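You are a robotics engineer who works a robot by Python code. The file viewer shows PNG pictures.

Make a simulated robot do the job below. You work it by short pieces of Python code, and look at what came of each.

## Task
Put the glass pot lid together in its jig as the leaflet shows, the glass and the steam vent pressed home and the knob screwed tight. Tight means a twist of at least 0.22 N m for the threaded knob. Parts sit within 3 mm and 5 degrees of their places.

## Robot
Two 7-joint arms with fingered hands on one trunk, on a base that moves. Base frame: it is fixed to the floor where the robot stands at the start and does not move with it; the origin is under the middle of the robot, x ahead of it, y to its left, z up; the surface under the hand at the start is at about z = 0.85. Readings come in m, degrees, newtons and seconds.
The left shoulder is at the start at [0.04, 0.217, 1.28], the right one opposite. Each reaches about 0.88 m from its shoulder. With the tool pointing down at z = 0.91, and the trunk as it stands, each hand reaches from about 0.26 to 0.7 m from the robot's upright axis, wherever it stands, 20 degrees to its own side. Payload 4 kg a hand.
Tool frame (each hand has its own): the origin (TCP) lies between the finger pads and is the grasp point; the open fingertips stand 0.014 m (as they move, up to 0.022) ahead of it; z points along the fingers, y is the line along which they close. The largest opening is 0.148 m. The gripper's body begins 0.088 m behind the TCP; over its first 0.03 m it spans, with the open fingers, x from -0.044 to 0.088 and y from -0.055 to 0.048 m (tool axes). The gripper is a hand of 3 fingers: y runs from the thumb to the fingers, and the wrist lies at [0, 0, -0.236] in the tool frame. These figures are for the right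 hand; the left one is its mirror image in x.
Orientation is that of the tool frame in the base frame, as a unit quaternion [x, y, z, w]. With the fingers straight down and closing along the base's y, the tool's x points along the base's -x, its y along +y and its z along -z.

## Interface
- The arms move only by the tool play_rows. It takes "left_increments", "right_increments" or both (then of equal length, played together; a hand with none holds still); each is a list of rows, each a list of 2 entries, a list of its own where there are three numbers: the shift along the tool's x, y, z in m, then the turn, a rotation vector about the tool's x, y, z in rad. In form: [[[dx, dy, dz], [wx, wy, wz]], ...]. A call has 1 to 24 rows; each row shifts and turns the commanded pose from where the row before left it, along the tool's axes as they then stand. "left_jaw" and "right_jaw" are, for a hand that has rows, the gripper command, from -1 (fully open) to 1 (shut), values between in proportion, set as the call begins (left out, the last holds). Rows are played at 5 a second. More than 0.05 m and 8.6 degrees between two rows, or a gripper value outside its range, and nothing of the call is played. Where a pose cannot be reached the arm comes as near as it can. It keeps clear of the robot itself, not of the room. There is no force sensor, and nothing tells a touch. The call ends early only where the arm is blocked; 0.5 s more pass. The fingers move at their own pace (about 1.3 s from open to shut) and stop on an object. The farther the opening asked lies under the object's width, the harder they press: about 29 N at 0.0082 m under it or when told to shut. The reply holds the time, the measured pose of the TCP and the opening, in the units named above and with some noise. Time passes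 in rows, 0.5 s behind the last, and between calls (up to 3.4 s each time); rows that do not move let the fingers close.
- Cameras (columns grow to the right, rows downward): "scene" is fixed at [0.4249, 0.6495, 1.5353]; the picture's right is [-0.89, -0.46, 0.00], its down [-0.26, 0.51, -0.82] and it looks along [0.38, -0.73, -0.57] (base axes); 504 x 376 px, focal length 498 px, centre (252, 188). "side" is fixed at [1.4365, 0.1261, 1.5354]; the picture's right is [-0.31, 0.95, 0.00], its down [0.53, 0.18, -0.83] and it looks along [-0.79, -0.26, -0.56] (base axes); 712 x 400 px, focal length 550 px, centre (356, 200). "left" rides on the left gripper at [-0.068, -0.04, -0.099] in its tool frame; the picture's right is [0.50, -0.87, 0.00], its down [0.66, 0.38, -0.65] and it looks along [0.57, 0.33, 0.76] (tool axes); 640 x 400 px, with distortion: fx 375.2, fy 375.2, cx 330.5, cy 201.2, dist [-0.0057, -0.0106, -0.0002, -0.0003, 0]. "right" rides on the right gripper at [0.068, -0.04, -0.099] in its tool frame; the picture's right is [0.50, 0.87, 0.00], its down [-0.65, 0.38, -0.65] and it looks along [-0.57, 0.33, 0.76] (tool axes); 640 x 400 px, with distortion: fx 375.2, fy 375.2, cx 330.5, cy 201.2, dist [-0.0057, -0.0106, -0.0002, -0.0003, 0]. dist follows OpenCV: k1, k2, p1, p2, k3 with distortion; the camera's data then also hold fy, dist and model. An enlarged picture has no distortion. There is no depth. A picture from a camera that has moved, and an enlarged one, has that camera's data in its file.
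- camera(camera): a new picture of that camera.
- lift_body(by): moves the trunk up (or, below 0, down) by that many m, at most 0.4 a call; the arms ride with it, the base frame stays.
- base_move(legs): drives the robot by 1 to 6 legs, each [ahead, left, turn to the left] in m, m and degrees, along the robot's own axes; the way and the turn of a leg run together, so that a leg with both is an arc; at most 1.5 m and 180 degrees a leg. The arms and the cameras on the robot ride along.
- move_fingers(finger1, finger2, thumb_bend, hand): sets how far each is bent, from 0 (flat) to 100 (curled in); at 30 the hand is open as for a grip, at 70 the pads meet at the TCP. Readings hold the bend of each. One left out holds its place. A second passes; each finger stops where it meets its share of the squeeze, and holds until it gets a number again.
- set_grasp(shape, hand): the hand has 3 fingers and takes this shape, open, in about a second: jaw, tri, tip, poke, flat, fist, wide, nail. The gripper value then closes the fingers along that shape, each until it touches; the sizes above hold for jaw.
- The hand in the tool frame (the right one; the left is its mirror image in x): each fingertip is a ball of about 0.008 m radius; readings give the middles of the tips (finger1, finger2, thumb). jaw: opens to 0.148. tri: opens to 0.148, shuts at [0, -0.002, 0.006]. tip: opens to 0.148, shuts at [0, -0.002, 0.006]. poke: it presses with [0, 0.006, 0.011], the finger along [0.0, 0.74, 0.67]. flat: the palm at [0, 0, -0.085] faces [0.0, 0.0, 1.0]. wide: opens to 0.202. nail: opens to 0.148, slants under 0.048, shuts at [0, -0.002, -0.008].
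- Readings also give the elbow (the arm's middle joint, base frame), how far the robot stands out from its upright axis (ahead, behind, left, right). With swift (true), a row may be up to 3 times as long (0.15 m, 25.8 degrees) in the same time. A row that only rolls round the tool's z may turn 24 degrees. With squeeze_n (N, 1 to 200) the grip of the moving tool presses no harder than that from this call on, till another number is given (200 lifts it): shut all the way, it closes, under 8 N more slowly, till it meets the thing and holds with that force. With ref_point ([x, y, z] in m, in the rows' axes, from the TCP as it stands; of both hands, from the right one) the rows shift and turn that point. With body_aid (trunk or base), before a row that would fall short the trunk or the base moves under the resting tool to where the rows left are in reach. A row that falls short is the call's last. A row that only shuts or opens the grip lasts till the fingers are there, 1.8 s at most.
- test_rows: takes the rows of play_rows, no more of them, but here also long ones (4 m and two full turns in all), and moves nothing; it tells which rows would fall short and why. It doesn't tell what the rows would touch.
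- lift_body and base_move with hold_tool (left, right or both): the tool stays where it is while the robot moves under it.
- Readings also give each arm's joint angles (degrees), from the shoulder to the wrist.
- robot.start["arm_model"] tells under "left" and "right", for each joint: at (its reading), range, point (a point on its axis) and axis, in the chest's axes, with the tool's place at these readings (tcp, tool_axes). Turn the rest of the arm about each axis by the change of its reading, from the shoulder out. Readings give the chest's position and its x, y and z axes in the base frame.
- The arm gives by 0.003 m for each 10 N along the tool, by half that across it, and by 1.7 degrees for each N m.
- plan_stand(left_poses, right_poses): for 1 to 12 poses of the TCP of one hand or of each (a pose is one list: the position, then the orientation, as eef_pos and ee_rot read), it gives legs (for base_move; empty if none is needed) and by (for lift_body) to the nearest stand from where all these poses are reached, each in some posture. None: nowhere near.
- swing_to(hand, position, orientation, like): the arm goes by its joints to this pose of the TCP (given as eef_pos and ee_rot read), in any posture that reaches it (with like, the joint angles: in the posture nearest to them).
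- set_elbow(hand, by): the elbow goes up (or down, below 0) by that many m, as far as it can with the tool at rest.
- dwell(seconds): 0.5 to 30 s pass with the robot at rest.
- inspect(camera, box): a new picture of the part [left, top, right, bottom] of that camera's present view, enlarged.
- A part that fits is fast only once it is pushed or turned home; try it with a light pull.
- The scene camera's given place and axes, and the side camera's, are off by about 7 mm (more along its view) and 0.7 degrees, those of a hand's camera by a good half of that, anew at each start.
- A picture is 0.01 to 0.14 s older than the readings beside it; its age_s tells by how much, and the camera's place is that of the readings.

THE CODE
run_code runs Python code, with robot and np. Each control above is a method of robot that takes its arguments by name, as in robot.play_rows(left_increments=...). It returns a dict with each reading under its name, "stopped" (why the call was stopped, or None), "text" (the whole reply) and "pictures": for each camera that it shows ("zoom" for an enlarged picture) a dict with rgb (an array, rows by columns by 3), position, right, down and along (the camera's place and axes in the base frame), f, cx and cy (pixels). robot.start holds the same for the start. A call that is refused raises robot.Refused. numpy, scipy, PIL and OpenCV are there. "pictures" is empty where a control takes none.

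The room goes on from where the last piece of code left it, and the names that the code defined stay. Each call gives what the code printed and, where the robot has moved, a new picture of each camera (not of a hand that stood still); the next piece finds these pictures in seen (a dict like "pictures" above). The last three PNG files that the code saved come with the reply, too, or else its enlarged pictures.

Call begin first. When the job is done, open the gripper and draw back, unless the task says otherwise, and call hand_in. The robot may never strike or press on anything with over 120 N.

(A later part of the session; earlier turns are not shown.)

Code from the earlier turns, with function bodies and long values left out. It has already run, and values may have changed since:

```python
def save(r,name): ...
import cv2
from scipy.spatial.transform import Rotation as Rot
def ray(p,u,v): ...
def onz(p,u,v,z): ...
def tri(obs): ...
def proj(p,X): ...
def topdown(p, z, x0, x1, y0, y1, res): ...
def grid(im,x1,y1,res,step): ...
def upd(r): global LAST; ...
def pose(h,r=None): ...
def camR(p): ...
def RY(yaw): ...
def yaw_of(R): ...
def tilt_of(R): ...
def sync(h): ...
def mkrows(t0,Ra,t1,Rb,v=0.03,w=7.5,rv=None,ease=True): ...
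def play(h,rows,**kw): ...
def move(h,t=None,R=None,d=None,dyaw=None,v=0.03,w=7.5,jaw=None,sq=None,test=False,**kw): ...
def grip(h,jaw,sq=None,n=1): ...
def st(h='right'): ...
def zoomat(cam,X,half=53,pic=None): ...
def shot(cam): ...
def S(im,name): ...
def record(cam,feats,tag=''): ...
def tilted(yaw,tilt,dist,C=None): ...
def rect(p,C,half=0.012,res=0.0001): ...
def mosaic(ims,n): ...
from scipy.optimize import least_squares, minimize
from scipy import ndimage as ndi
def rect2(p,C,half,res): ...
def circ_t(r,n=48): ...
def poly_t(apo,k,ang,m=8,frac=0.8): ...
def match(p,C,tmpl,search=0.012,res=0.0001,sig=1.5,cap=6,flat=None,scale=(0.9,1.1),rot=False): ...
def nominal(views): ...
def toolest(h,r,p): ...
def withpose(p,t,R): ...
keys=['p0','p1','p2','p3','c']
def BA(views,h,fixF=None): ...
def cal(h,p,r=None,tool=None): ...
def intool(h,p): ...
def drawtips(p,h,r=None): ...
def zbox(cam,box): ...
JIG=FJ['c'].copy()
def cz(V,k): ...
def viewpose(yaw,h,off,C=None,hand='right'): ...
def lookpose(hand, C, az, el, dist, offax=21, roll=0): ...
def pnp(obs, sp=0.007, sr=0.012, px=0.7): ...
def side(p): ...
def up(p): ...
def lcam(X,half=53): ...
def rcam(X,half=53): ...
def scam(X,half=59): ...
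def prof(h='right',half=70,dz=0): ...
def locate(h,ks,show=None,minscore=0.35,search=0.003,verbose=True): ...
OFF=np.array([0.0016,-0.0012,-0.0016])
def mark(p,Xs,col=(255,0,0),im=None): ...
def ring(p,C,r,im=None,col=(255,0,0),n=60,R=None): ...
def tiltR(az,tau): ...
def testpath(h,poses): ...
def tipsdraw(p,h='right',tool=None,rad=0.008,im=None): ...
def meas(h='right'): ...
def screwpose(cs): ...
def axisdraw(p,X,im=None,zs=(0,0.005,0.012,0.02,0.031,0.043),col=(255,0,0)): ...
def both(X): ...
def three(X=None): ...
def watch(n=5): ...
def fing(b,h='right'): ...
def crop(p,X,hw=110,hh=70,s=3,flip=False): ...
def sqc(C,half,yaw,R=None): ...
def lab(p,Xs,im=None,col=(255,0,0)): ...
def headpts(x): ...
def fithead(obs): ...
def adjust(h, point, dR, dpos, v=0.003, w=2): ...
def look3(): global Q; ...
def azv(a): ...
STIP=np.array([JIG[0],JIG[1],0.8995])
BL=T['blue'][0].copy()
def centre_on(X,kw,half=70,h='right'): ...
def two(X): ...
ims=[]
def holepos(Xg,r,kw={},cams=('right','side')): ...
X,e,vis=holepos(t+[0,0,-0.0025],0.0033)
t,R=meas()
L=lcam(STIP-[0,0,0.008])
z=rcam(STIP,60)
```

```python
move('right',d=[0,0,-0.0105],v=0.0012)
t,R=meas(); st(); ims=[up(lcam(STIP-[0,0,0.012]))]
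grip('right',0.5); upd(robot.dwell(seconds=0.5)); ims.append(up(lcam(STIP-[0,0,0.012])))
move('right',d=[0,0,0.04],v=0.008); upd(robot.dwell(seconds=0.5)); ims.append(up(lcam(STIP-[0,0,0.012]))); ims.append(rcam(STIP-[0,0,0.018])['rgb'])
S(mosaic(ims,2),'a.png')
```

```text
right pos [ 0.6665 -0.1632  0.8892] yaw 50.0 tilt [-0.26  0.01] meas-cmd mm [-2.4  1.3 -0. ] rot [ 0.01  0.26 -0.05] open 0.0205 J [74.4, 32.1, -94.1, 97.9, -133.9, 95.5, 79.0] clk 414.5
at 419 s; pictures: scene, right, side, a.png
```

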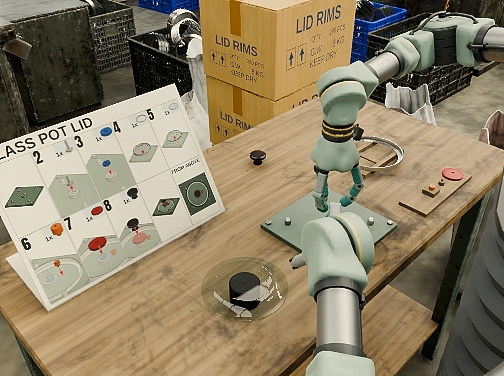

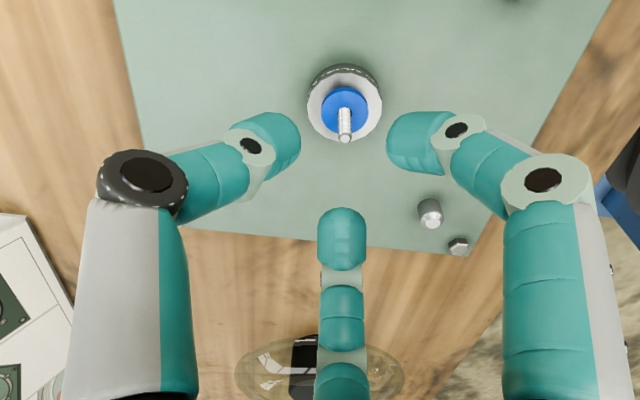

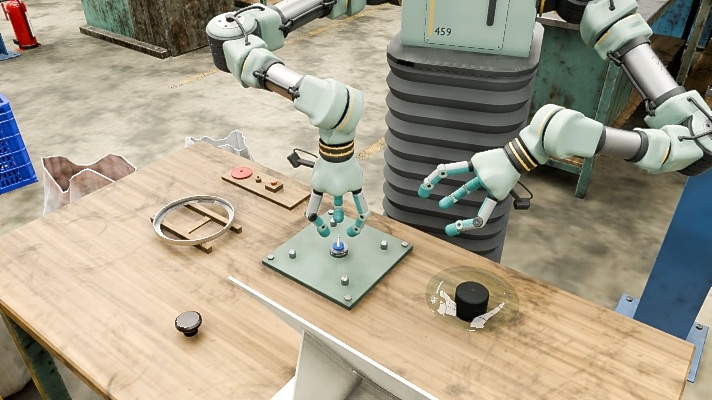

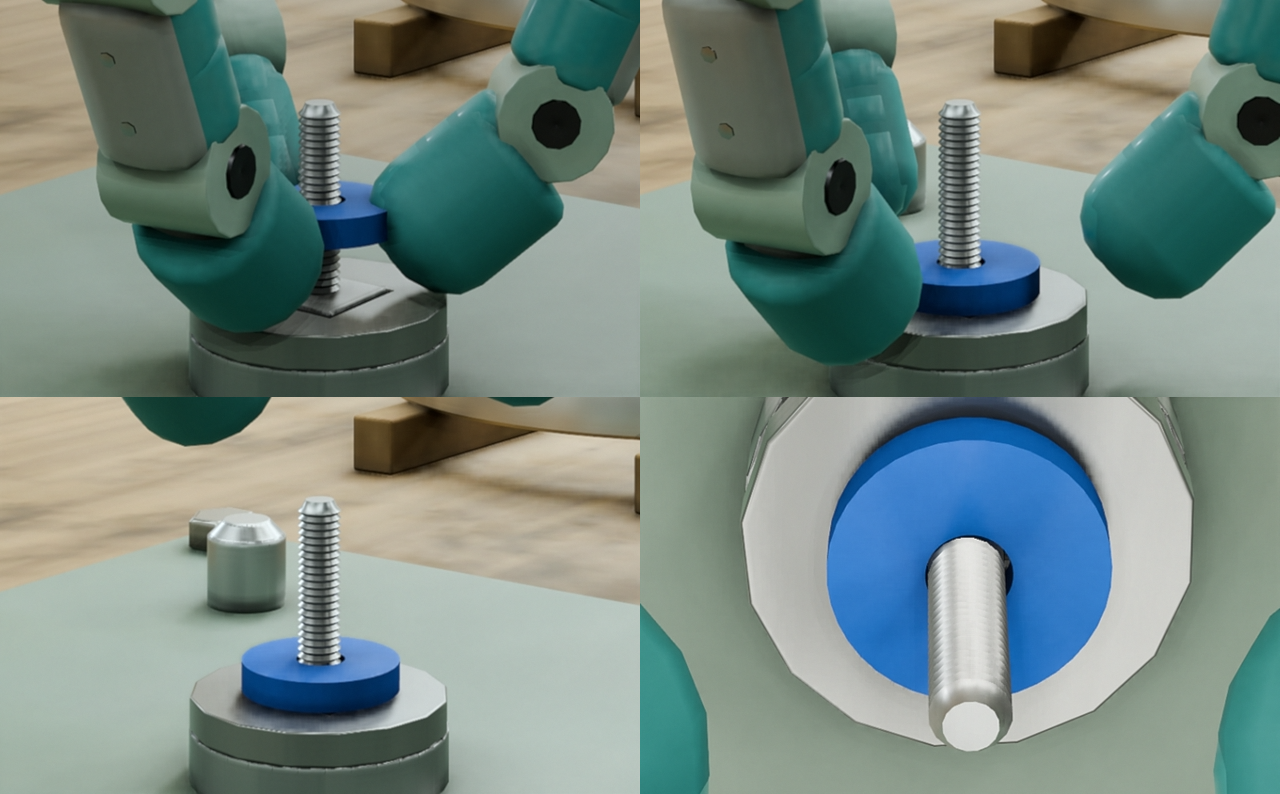

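```python
move('right',[JIG[0]+0.01,JIG[1]-0.04,0.95],RY(108))
r=upd(robot.set_grasp(shape='wide',hand='right')); upd(robot.dwell(seconds=1)); print(LAST['right_fingertips'],LAST['right_opening'])
ims=[]
def prof2():
    t,R=pose('right'); X=t+R.apply(LAST['right_fingertips'][2]); L=lcam(X+[0,0,0.012],70); return up(tipsdraw(L))
ims.append(prof2())
for j in (-0.8,-0.62,-0.5):
    grip('right',j); upd(robot.dwell(seconds=0.5)); print(j,LAST['right_fingertips'],LAST['right_opening']); ims.append(prof2())
S(mosaic(ims,2),'a.png')
grip('right',-1)
RIM=np.array([0.677,-0.478,0.876]); RV=[]
move('right',[0.66,-0.35,1.0],RY(108))
for yaw,h,off in [(130,0.13,0.06),(50,0.13,0.06),(-20,0.13,0.06)]:
    t,R=viewpose(yaw,h,off,RIM)
    tx=move('right',t,R,test=True)
    if not tx.startswith('every'): print(yaw,tx); continue
    move('right',t,R); upd(robot.dwell(seconds=0.5)); RV.append(rcam(RIM,200))
S(mosaic([z['rgb'] for z in RV],2),'b.png')
```

```text
[[0.0951, 0.0554, -0.0124], [-0.0946, 0.0555, -0.0122], [0.0005, -0.1088, -0.0135]] 0.2018
-0.8 [[0.0848, 0.0494, -0.0052], [-0.0865, 0.0488, -0.0051], [0.0004, -0.0994, -0.005]] 0.1819
-0.62 [[0.0778, 0.0448, 0.0008], [-0.0781, 0.0442, 0.0011], [0.0003, -0.0898, 0.0006]] 0.1628
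-0.5 [[0.0728, 0.0421, 0.0053], [-0.0727, 0.042, 0.0048], [-0.0002, -0.0837, 0.0049]] 0.1488
at 442 s; pictures: scene, right, side, a.png, b.png
```

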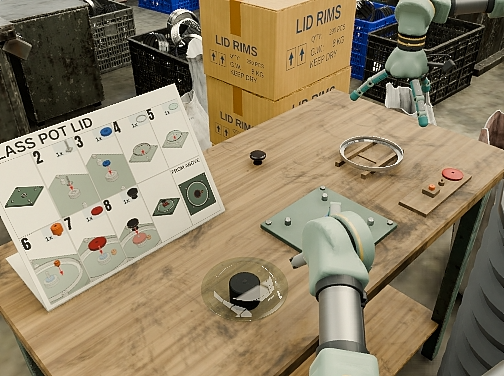

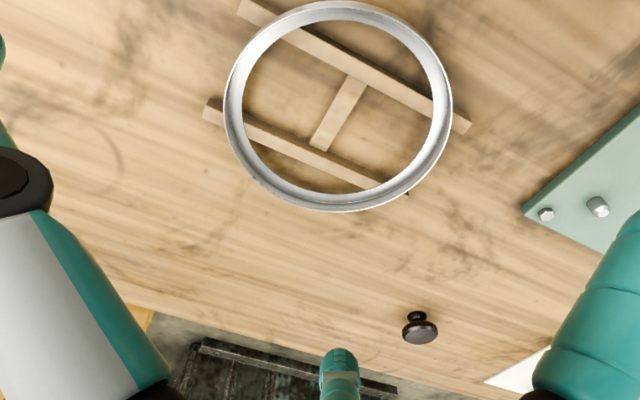

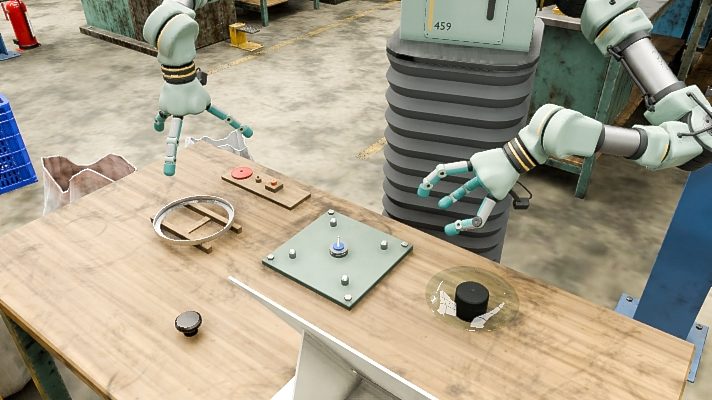

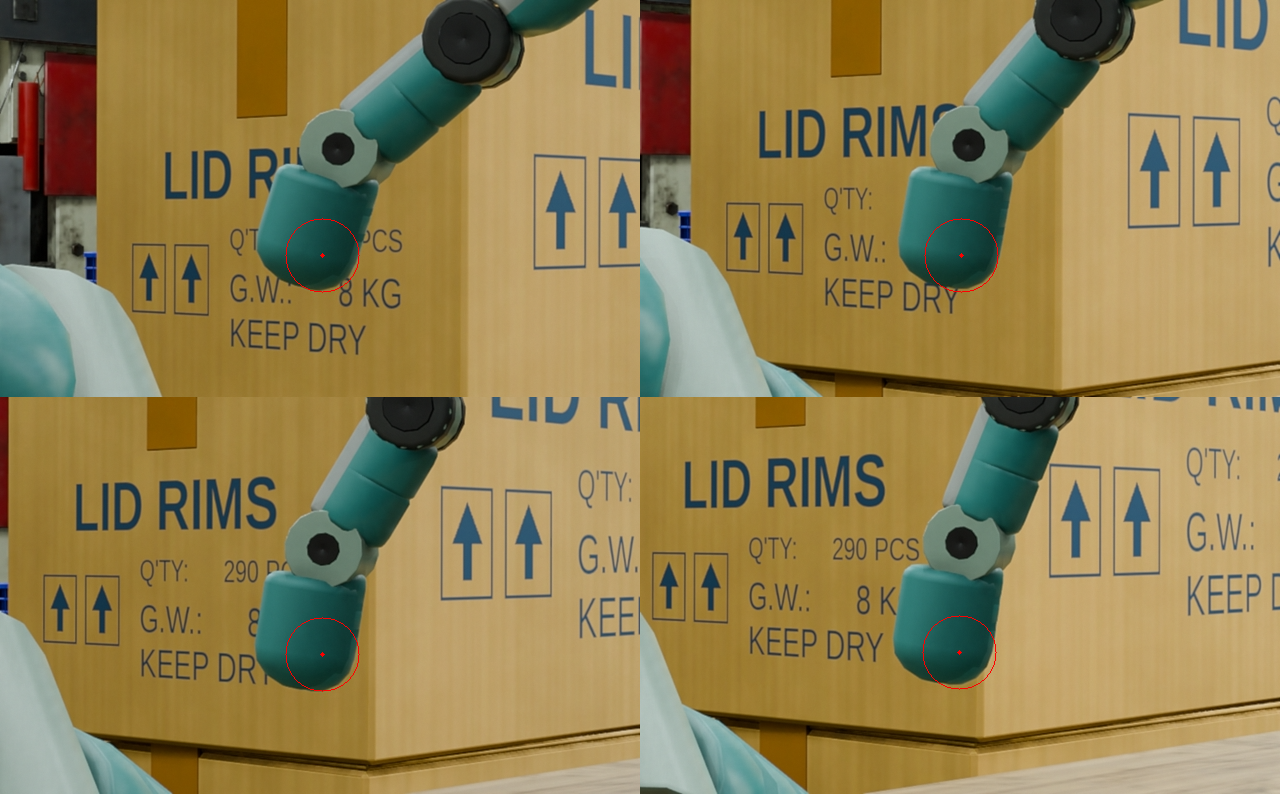

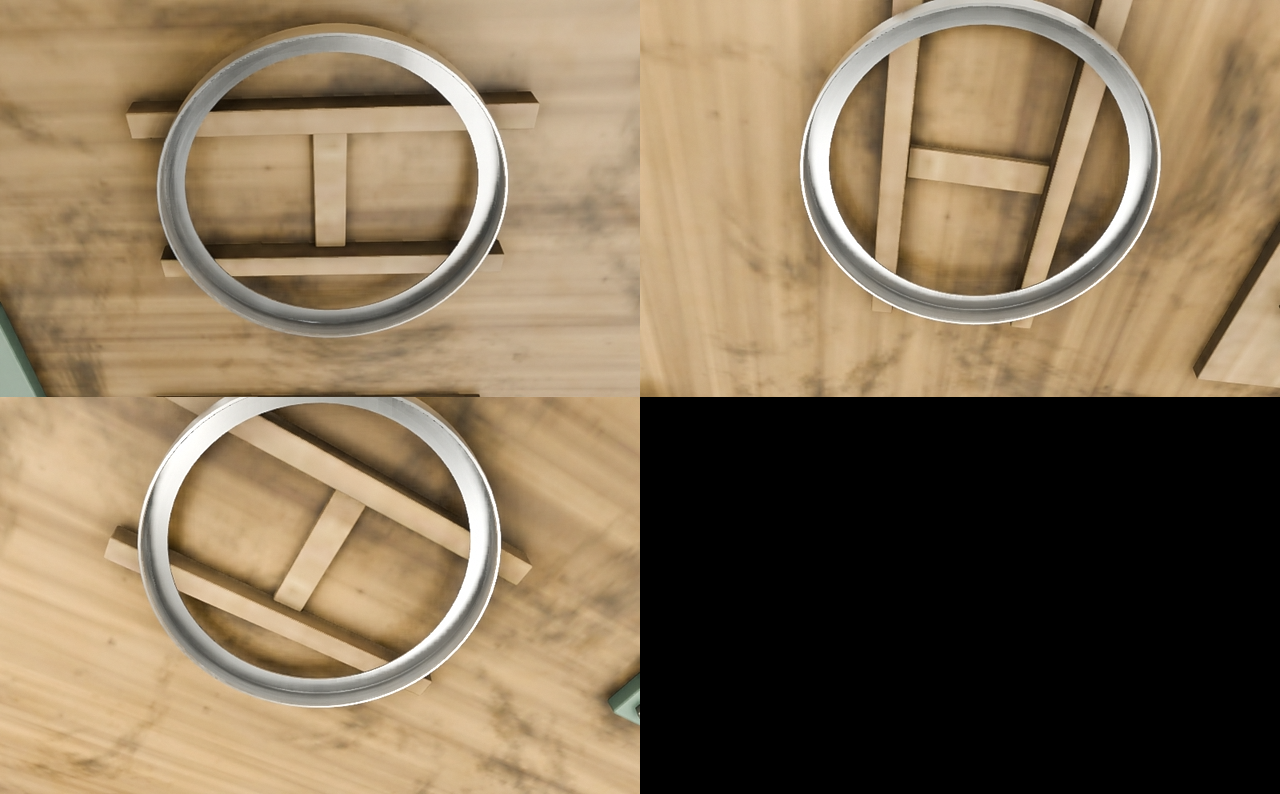

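```python
def fitcircle(pics,C,r,win=(12,6,3),fix=(),n=120,tilt=False,mask=None,pol=0,thr=2.0):
    x=np.array([*C,r,0,0],float); a=np.arange(n)*2*np.pi/n
    def pts(x,aa,dr=0):
        P=np.stack([np.cos(aa),np.sin(aa),0*aa],1)*(x[3]+dr); return x[:3]+Rot.from_rotvec([x[4],x[5],0]).apply(P)
    free=[i for i in range(6 if tilt else 4) if i not in fix]
    for w in win:
        obs=[]
        for ip,p in enumerate(pics):
            f=ndi.gaussian_filter(p['rgb'].astype(np.float32),(0.7,0.7,0)); H,W=f.shape[:2]
            uv=proj(p,pts(x,a)); tg=proj(p,pts(x,a+0.001))-uv; tg/=np.linalg.norm(tg,axis=1)[:,None]; nr=np.stack([tg[:,1],-tg[:,0]],1)
            nr*=np.sign(((proj(p,pts(x,a,0.0001))-uv)*nr).sum(1))[:,None]
            s=np.arange(-w,w+0.01,0.25); A=[];U=[];Nn=[]
            for i in range(n):
                if mask is not None and not mask(ip,np.degrees(a[i])): continue
                P=uv[i]+s[:,None]*nr[i]
                if P.min()<1 or P[:,0].max()>W-2 or P[:,1].max()>H-2: continue
                pr=np.stack([ndi.map_coordinates(f[...,c],[P[:,1],P[:,0]],order=1) for c in range(3)],1)
                g=np.gradient(pr,axis=0)*4; gm=np.linalg.norm(g,axis=1) if pol==0 else pol*g.mean(1)
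                k=gm.argmax()
                if gm[k]>thr and 0<k<len(s)-1: A.append(a[i]);U.append(P[k]);Nn.append(nr[i])
            if A: obs.append((p,np.array(A),np.array(U),np.array(Nn)))
        def res(y):
            xx=x.copy(); xx[free]=y
            return np.concatenate([((proj(p,pts(xx,A))-U)*Nn).sum(1) for p,A,U,Nn in obs])
        o=least_squares(res,x[free],loss='cauchy',f_scale=max(0.5,w/6),x_scale=1e-3); x[free]=o.x
    print('circle',x[:4],'tilt',np.degrees(x[4:]).round(2),'n',len(o.fun),'med res',np.median(np.abs(o.fun)).round(2))
    return x
RV.append(scam(RIM,70))
print(onz(RV[0],329,52,0.866),onz(RV[0],329,311,0.866),onz(RV[0],185,180,0.866),onz(RV[0],478,180,0.866))
g=np.mean([onz(RV[0],329,52,0.866),onz(RV[0],329,311,0.866)],0)
xi=fitcircle(RV,g,0.068)
xo=fitcircle(RV,xi[:3]+[0,0,0.011],0.081,win=(6,3,2))
S(mosaic([ring(z,xo[:3],xo[3],ring(z,xi[:3],xi[3])) for z in RV],2),'a.png')
S(rcam(xi[:3]+azv(10)*0.075+[0,0,0.005],53),'b.png'); S(up(lcam(xi[:3],80)),'c.png')
```

```text
[ 0.7343 -0.5017  0.866 ] [ 0.6015 -0.4575  0.866 ] [ 0.7018 -0.4197  0.866 ] [ 0.6564 -0.5486  0.866 ]
circle [ 0.6681 -0.48    0.8657  0.0695] tilt [0. 0.] n 401 med res 0.38
circle [ 0.668  -0.4799  0.8766  0.0802] tilt [0. 0.] n 333 med res 0.43
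at 442 s; pictures: a.png, b.png, c.png
```

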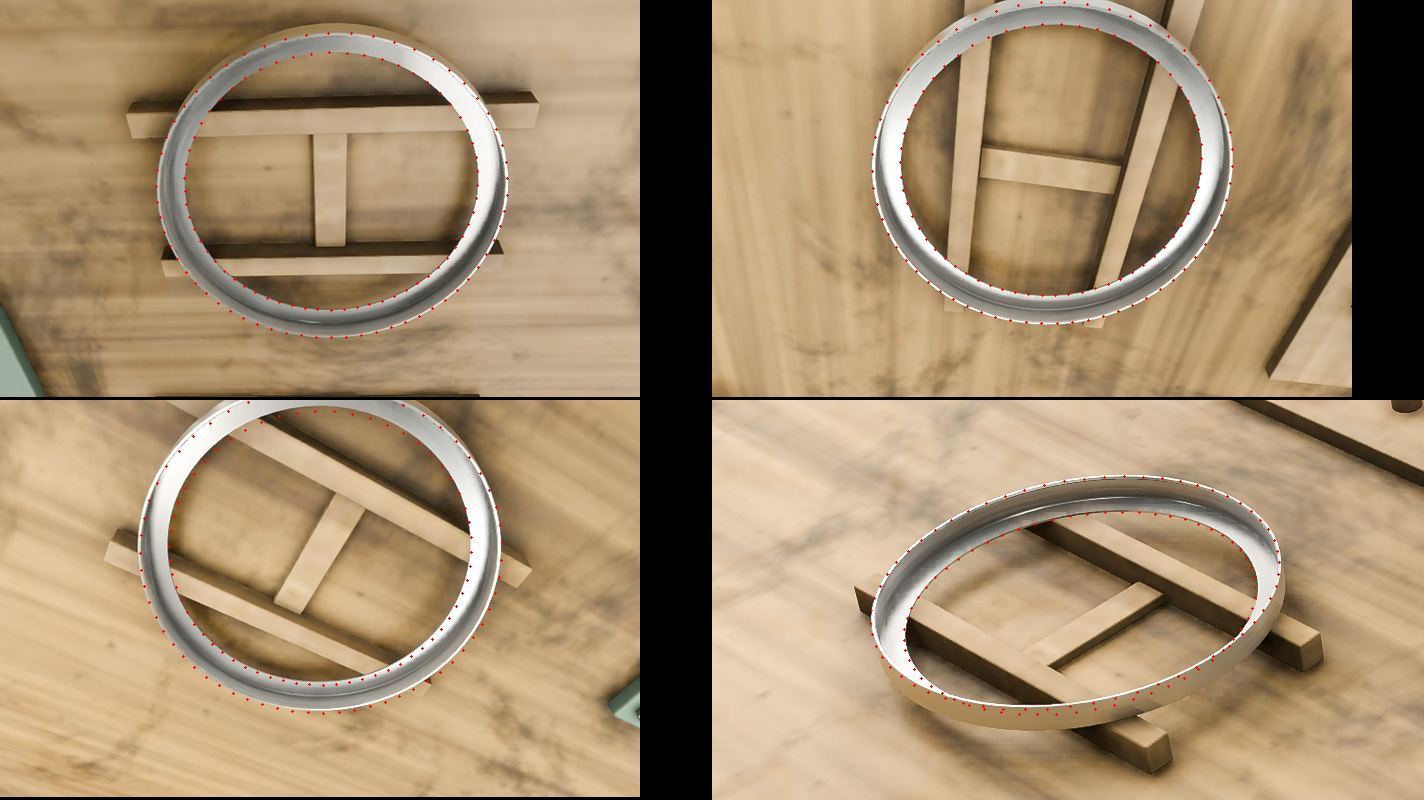

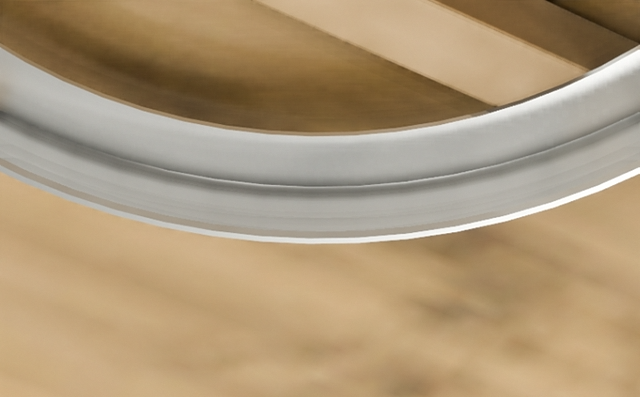

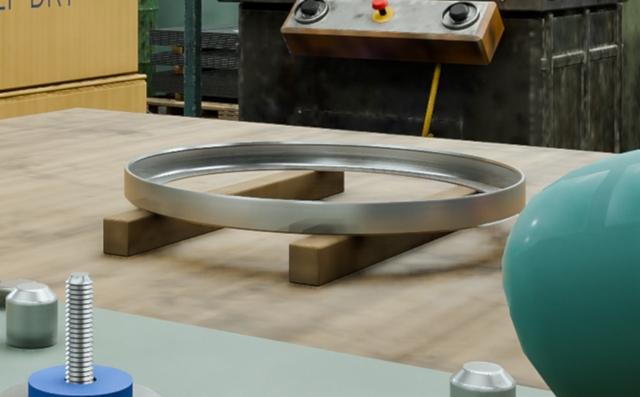

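```python
for p in RV:
    print(p['position'])
    fitcircle([p],xi[:3],xi[3],win=(14,8,4,2),fix=(2,))
Lr=lcam(xi[:3],80)
xi=fitcircle(RV,xi[:3]+[0,0,0.002],xi[3],win=(14,8,4,2),tilt=True)
S(mosaic([ring(z,xi[:3],xi[3],R=Rot.from_rotvec([xi[4],xi[5],0])) for z in RV],2),'a.png')
```

```text
[ 0.8115 -0.5241  1.1122]
circle [ 0.6683 -0.4801  0.8657  0.0695] tilt [0. 0.] n 120 med res 0.23
[ 0.653  -0.6175  1.1126]
circle [ 0.6681 -0.4799  0.8657  0.0694] tilt [0. 0.] n 120 med res 0.01
[ 0.5345 -0.5053  1.1131]
circle [ 0.6662 -0.4812  0.8657  0.0694] tilt [0. 0.] n 120 med res 0.24
[1.4341 0.1268 1.5374]
circle [ 0.6667 -0.4803  0.8657  0.0696] tilt [0. 0.] n 87 med res 0.29
circle [ 0.6681 -0.4799  0.8656  0.0695] tilt [-0.2   0.08] n 351 med res 0.32
at 442 s; pictures: a.png
```

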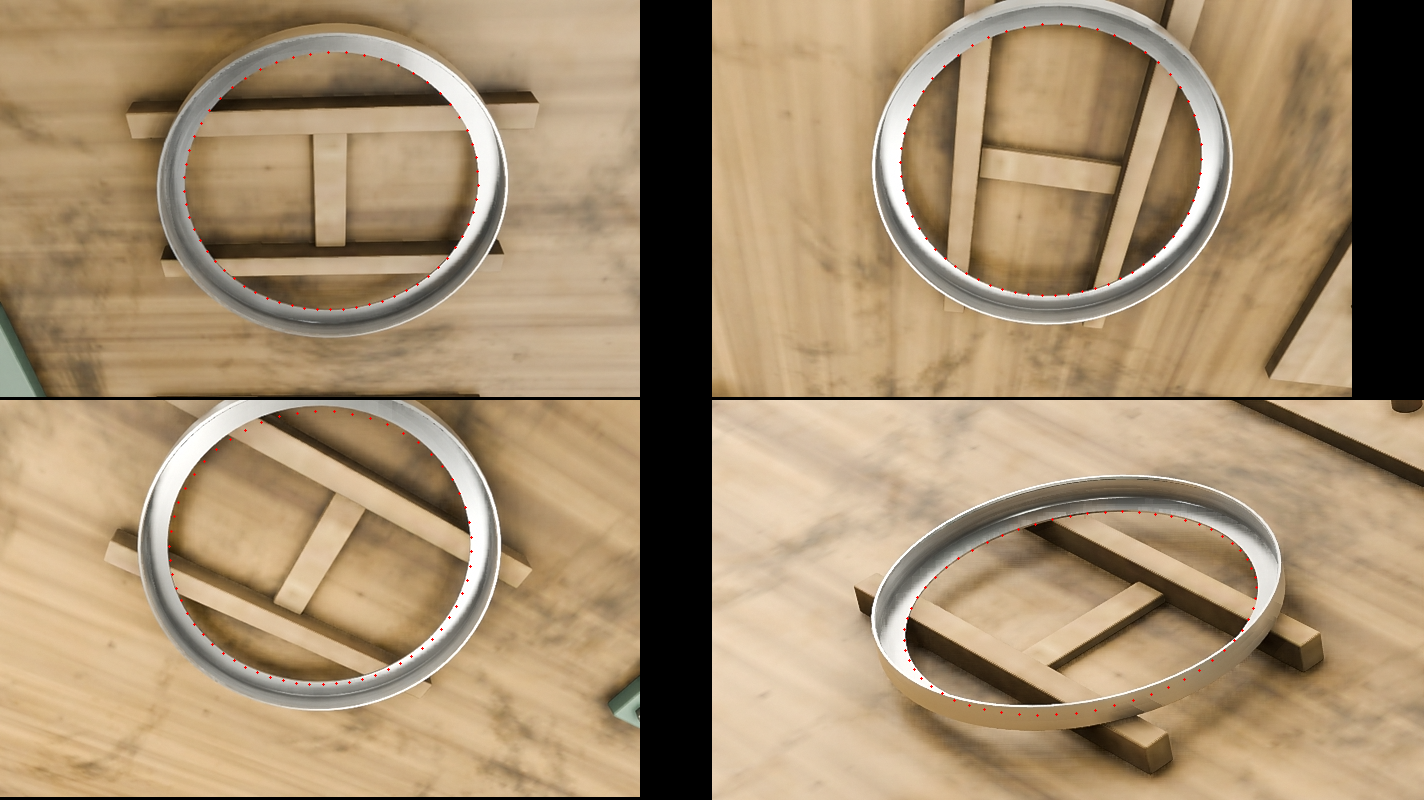

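```python
RIM=np.array([0.6673,-0.4803,0.8644])
move('right',np.array([RIM[0],RIM[1],0.96])+OFF,RY(102))
grip('right',-0.82)
move('right',np.array([RIM[0],RIM[1],0.895])+OFF,v=0.012)
t,R=meas(); p=cal('right',zbox('right',[0,0,640,400])); x=fitcircle([p],RIM+[0,0,0.0013],0.0695,win=(10,5,2),fix=(2,3)); e=x[:3]-p['tool'][0]; print(e*1000)
move('right',d=[e[0],e[1],0.8748-p['tool'][0][2]],v=0.004)
t,R=meas(); p=cal('right',zbox('right',[0,0,640,400])); x=fitcircle([p],RIM+[0,0,0.0013],0.0695,win=(10,5,2),fix=(2,3)); e=x[:3]-p['tool'][0]; print(e*1000); st()
S(ring(p,x[:3],x[3]),'a.png'); S(scam(RIM,80),'b.png'); S(up(lcam(RIM,90)),'c.png')
```

```text
circle [ 0.6678 -0.4799  0.8657  0.0695] tilt [0. 0.] n 93 med res 0.29
[  0.5414   0.141  -29.6686]
circle [ 0.6673 -0.4808  0.8657  0.0695] tilt [0. 0.] n 61 med res 1.2
[ 0.757  -0.3305 -7.6989]
right pos [ 0.6664 -0.4808  0.8745] yaw 101.8 tilt [-0.43  0.2 ] meas-cmd mm [-3.   0.6  1.7] rot [ 0.2   0.43 -0.23] open 0.1828 J [75.4, 60.3, -101.6, 79.2, -114.3, 76.5, -13.1] clk 452.4
at 452 s; pictures: scene, right, side, a.png, b.png, c.png
```

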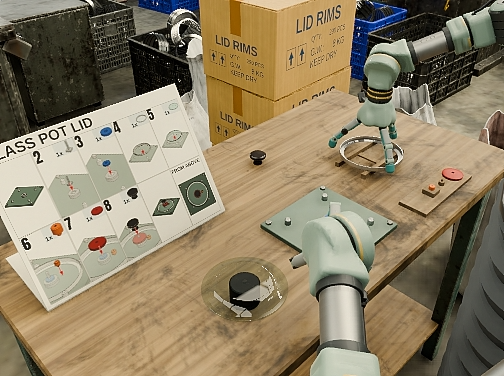

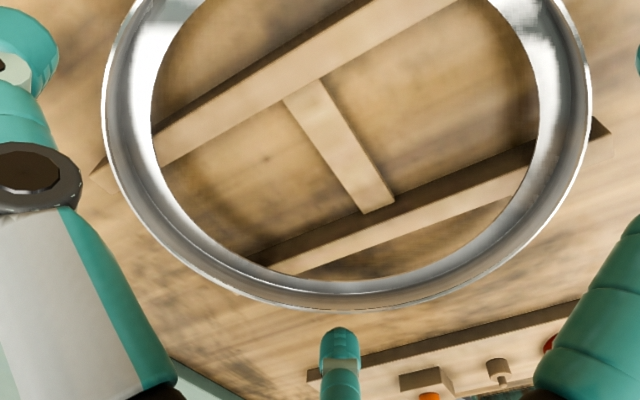

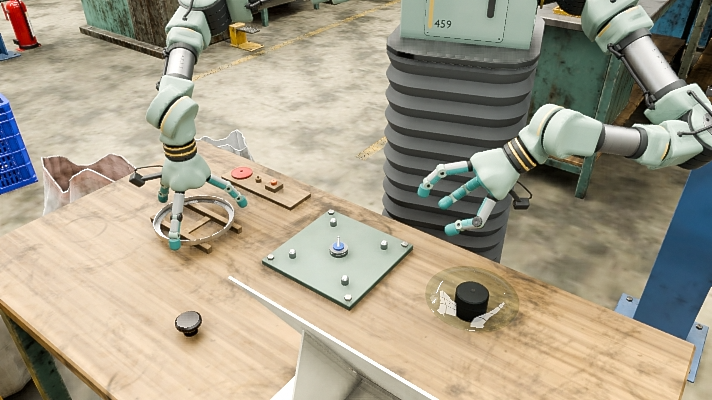

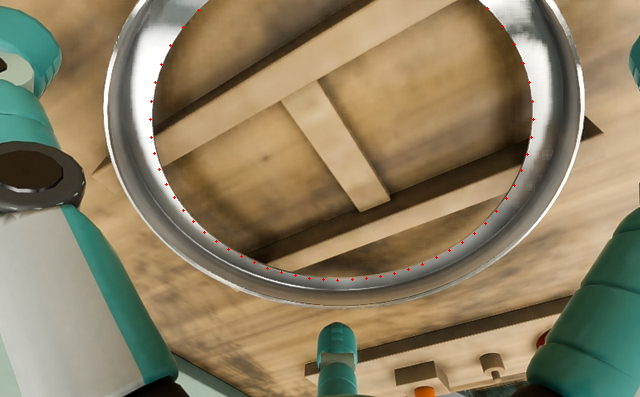

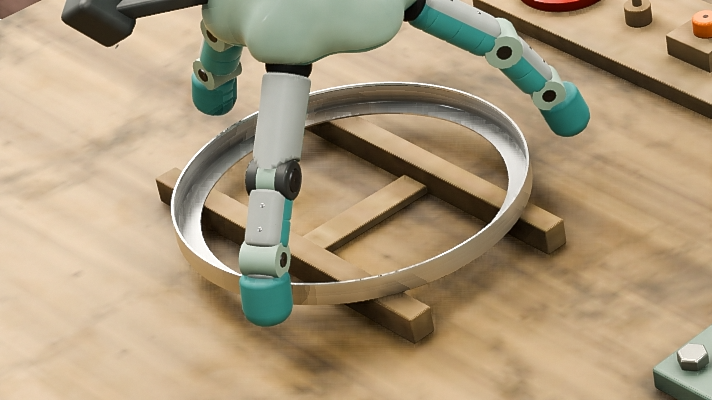

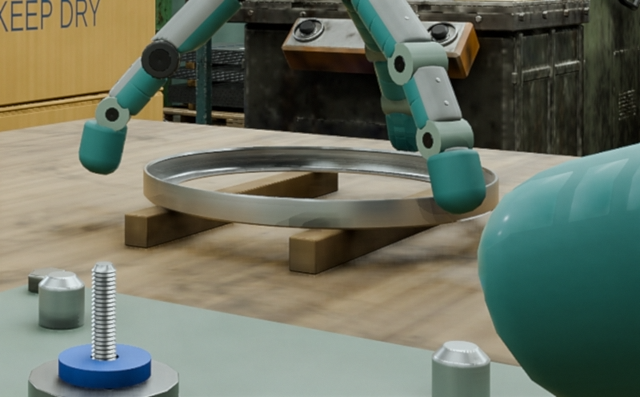

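```python
move('right',d=[0.0006,0,-0.0008])
ims=[]
grip('right',-0.68); watch(1); ims.append(up(lcam(RIM,90)))
grip('right',-0.55,sq=200); watch(3); print(LAST['right_opening']); ims.append(up(lcam(RIM,90)))
move('right',d=[0,0,0.004],v=0.0015); watch(6); ims.append(up(lcam(RIM,90))); ims.append(scam(RIM,80)['rgb'][:397,36:676]); st()
S(mosaic(ims,2),'a.png')
```

```text
r [91.5 92.5 92.6] z [ 0.  -1.7 -0.2] spread 0.0
 r [86.7 86.9 86.1] z [3.2 1.9 2.4] spread 1.1
0.1608
 r [86.7 88.1 86.1] z [3.2 2.4 2.4] spread 0.9
right pos [ 0.6673 -0.4805  0.8759] yaw 101.8 tilt [-0.27  0.22] meas-cmd mm [-2.7  0.9 -0.1] rot [ 0.22  0.27 -0.23] open 0.1601 J [75.7, 60.4, -101.6, 79.4, -114.4, 76.9, -13.2] clk 461.8
at 462 s; pictures: scene, right, side, a.png
```

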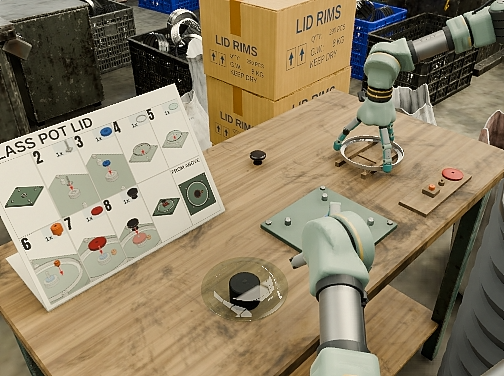

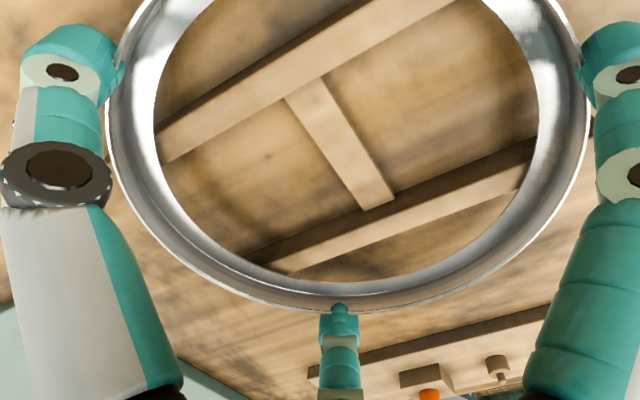

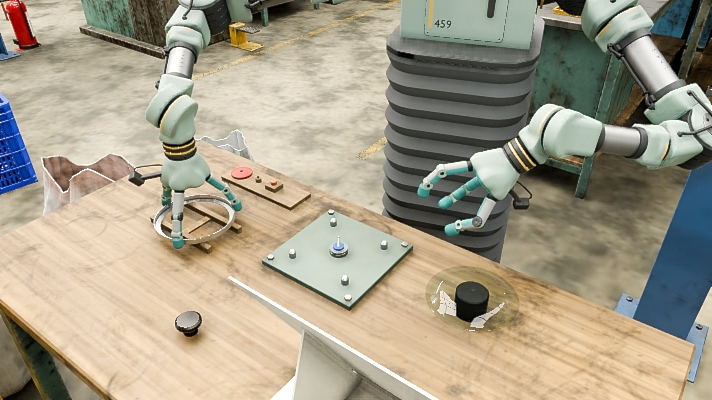

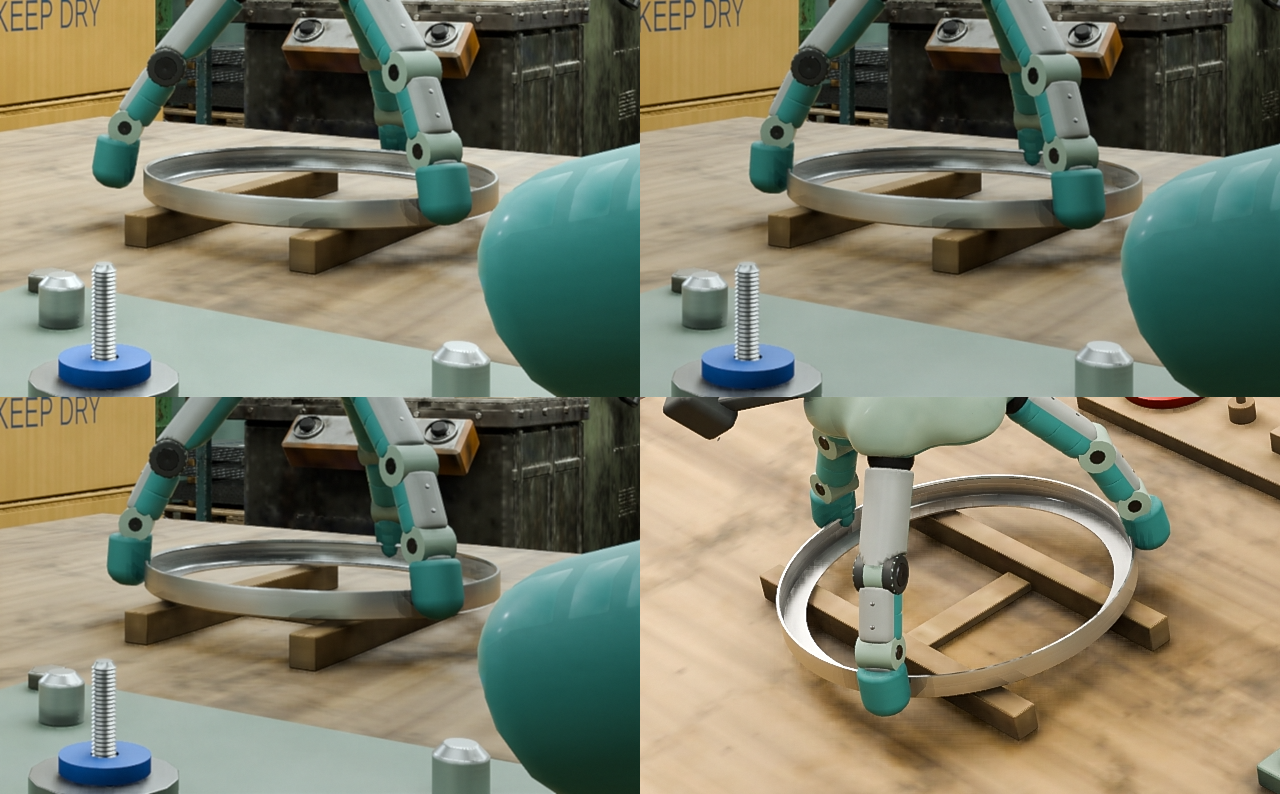

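```python
move('right',d=[0,0,0.05],v=0.008)
move('right',np.array([JIG[0],JIG[1],0.927])+OFF,v=0.018)
move('right',d=[0,0,-0.032],v=0.006)
def rimfit(dz=-0.0075):
    t,R=meas(); p=cal('right',zbox('right',[0,0,640,400])); s=scam(JIG,75); l=lcam(JIG,130)
    x=fitcircle([p,s],t+[0,0,dz],0.0695,win=(10,5,2),fix=(3,),tilt=True); print('rim-jig',(x[:3]-JIG)*1000,'rim-tool',(x[:3]-t)*1000)
    Rr=Rot.from_rotvec([x[4],x[5],0])
    S(ring(p,x[:3],x[3],R=Rr),'a.png'); S(ring(s,x[:3],x[3],R=Rr),'b.png'); S(up(ring(l,x[:3]+[0,0,0.011],0.0805,R=Rr)),'c.png'); return x
x=rimfit(); st()
```

```text
circle [ 0.6629 -0.1637  0.8856  0.0695] tilt [0.27 0.  ] n 199 med res 0.35
rim-jig [-2.8628  0.6198 11.8369] rim-tool [-0.8637  0.2602 -9.9202]
right pos [ 0.6639 -0.1634  0.8948] yaw 101.7 tilt [-0.27  0.22] meas-cmd mm [-3.5  2.2  1.4] rot [ 0.22  0.27 -0.3 ] open 0.1593 J [77.2, 32.1, -98.6, 98.4, -130.3, 91.2, 29.9] clk 472.4
at 472 s; pictures: scene, right, side, a.png, b.png, c.png
```

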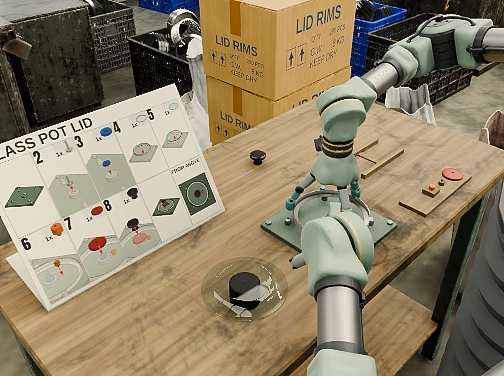

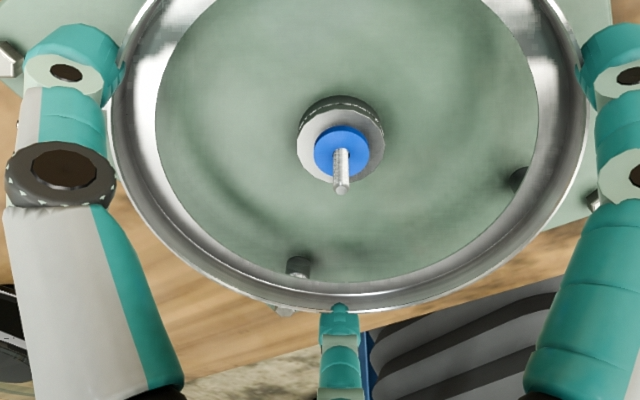

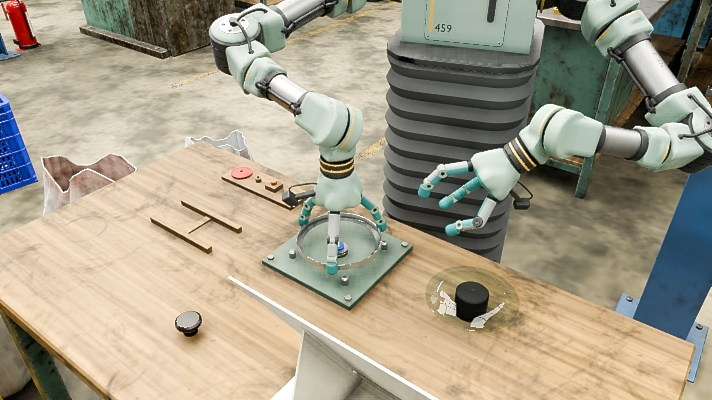

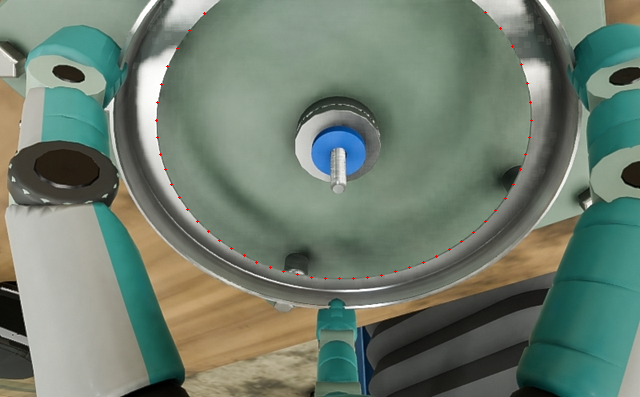

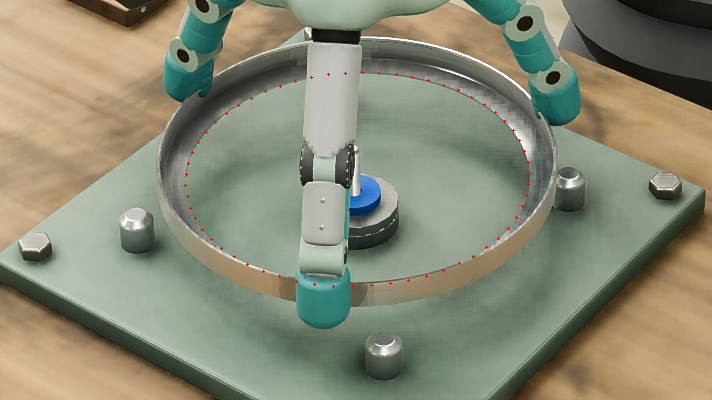

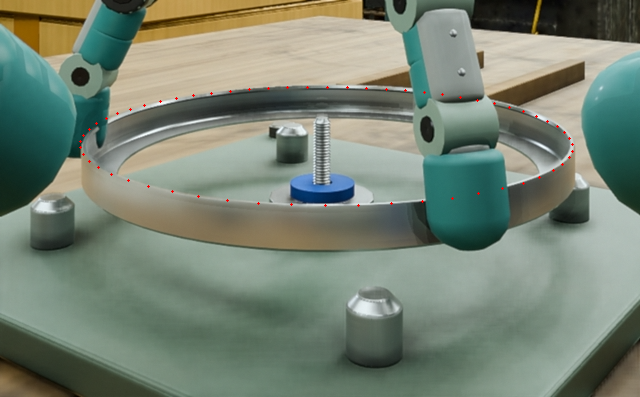

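```python
move('right',d=[JIG[0]-x[0],JIG[1]-x[1],-0.005],v=0.002)
x=rimfit(-0.0099)
move('right',d=[JIG[0]-x[0],JIG[1]-x[1],0])
move('right',d=[0,0,0.8625+0.0013+0.003-x[2]],v=0.002)
x=rimfit(-0.0099); st()
```

```text
circle [ 0.6664 -0.1645  0.88    0.0695] tilt [ 0.52 -0.21] n 187 med res 0.4
rim-jig [ 0.6153 -0.1386  6.2074] rim-tool [-0.5668 -0.4978 -9.5594]
circle [ 0.6669 -0.1636  0.8673  0.0695] tilt [ 0.12 -0.17] n 200 med res 0.32
rim-jig [ 1.0969  0.7881 -6.4156] rim-tool [ -0.6644  -0.0313 -10.0229]
right pos [ 0.6678 -0.1638  0.8773] yaw 101.7 tilt [-0.27  0.22] meas-cmd mm [-1.9  2.2  2.1] rot [ 0.22  0.27 -0.3 ] open 0.1597 J [75.2, 31.3, -98.9, 96.1, -131.0, 89.4, 29.5] clk 478.4
at 478 s; pictures: scene, right, side, a.png, b.png, c.png
```

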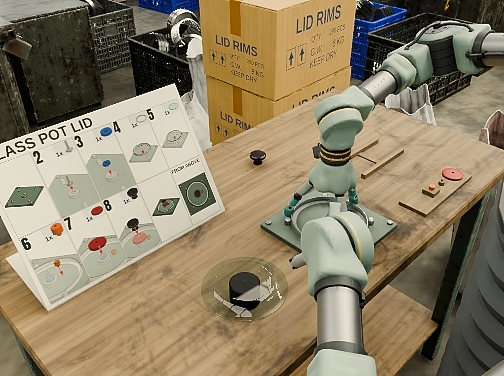

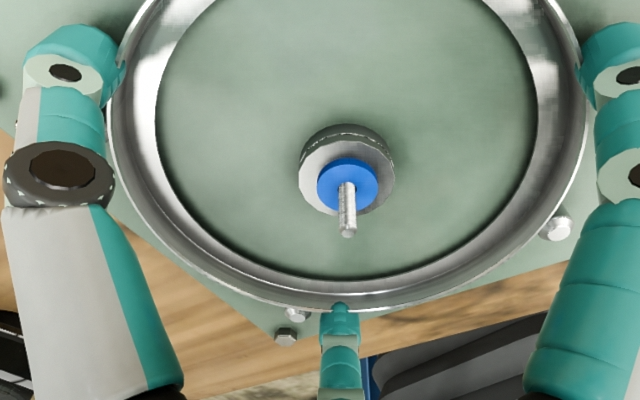

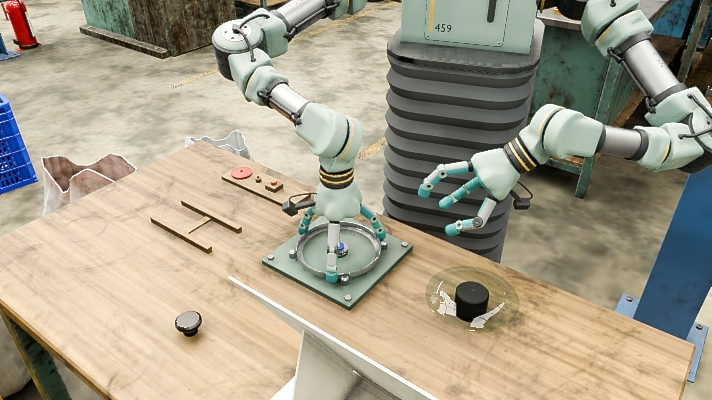

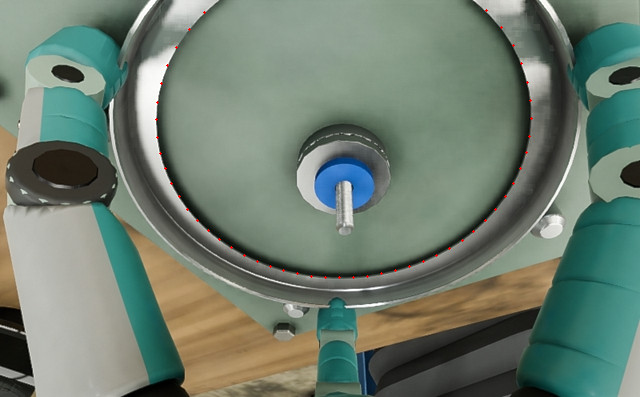

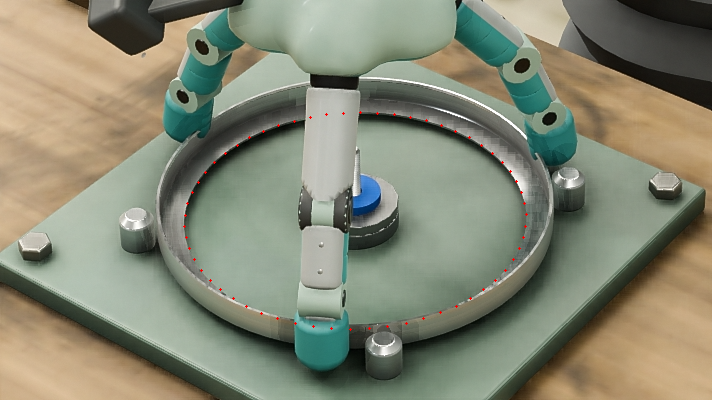

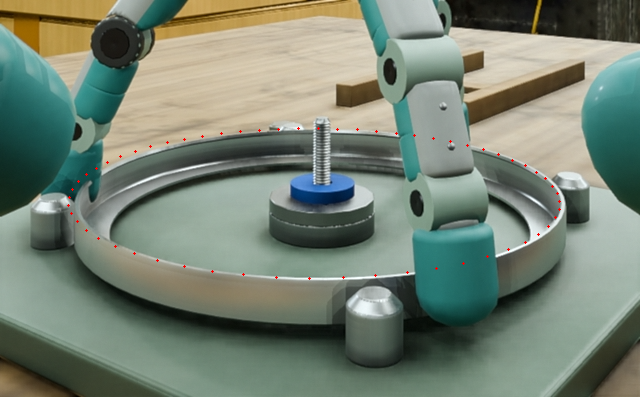

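```python
move('right',d=[0,0,-0.0034],v=0.001); upd(robot.dwell(seconds=0.5)); st()
grip('right',-0.8)
move('right',d=[0,0,0.07],v=0.01)
t,R=meas()
tool=locate('right',keys[:4]); p=cal('right',zbox('right',[0,0,640,400]),tool=tool); s=scam(JIG,75); l=lcam(JIG,130)
x=fitcircle([p,s],[JIG[0],JIG[1],0.8638],0.0695,win=(10,5,2),fix=(3,),tilt=True); print('rim-jig',(x[:3]-JIG)*1000)
S(ring(p,x[:3],x[3]),'a.png'); S(ring(s,x[:3],x[3]),'b.png'); S(up(l),'c.png')
```

```text
right pos [ 0.667  -0.1647  0.8741] yaw 101.9 tilt [-0.27  0.22] meas-cmd mm [-2.7  1.3  2.3] rot [ 0.22  0.27 -0.14] open 0.1603 J [74.9, 31.3, -99.0, 95.7, -131.1, 89.0, 29.4] clk 480.8
right located [ 0.6673 -0.1647  0.9427] yaw 101.86 tilt [-0.3   0.06] vs reading mm [ 0.69 -0.41  0.33] [('p0', np.float64(0.59)), ('p1', np.float64(0.69)), ('p2', np.float64(0.81))] res px 0.3
circle [ 0.6664 -0.1644  0.8639  0.0695] tilt [-0.39 -0.43] n 192 med res 0.23
rim-jig [ 0.573  -0.0432 -9.8519]
at 486 s; pictures: scene, right, side, a.png, b.png, c.png
```

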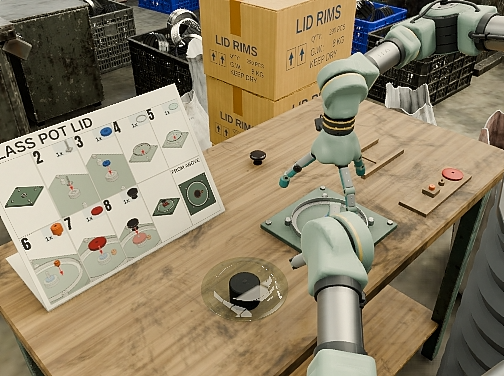

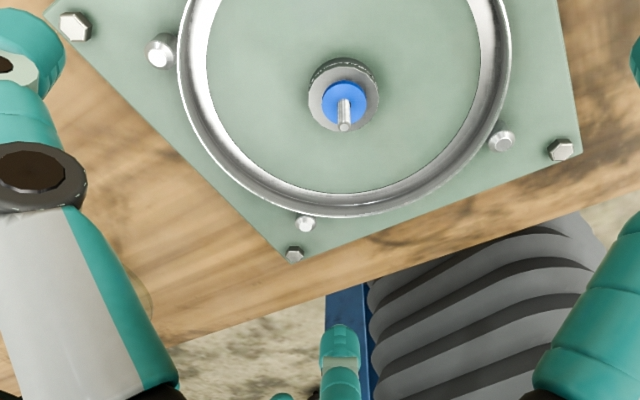

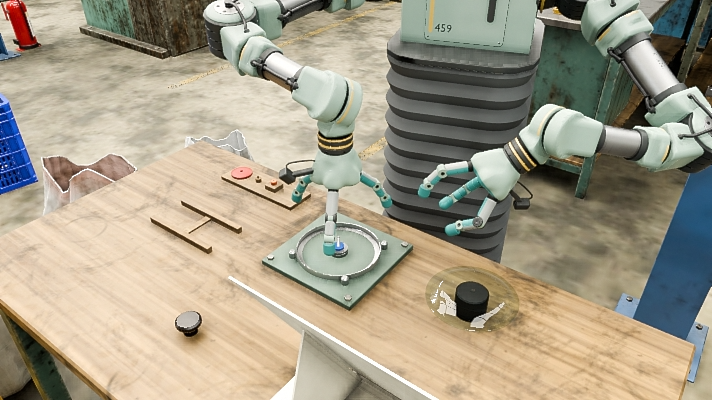

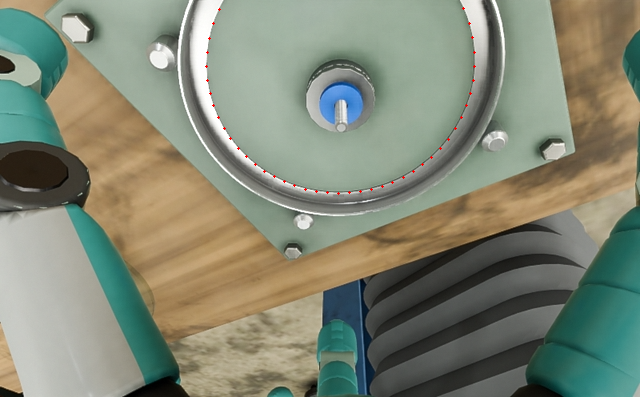

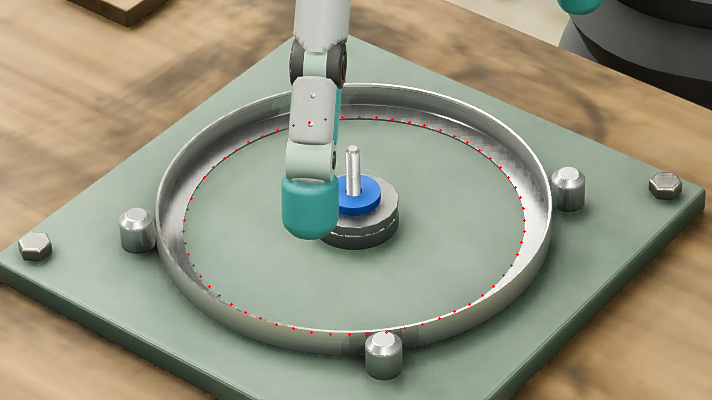

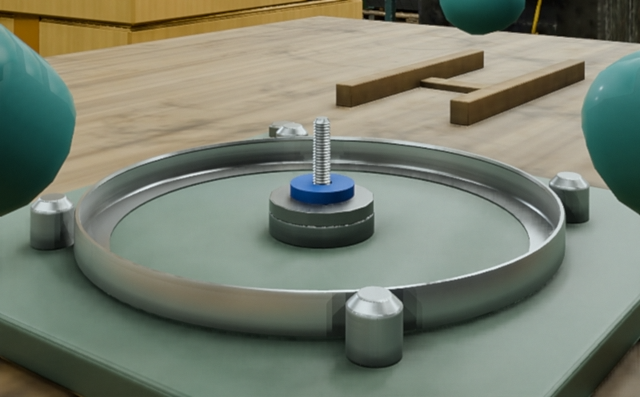

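```python
z=zbox('scene',[150,160,234,223]); S(z,'a.png')
z2=zbox('scene',[15,235,99,298]); S(z2,'b.png')
S(scam([0.728,0.096,0.895],59),'c.png')
```

```text
at 486 s; pictures: a.png, b.png, c.png
```

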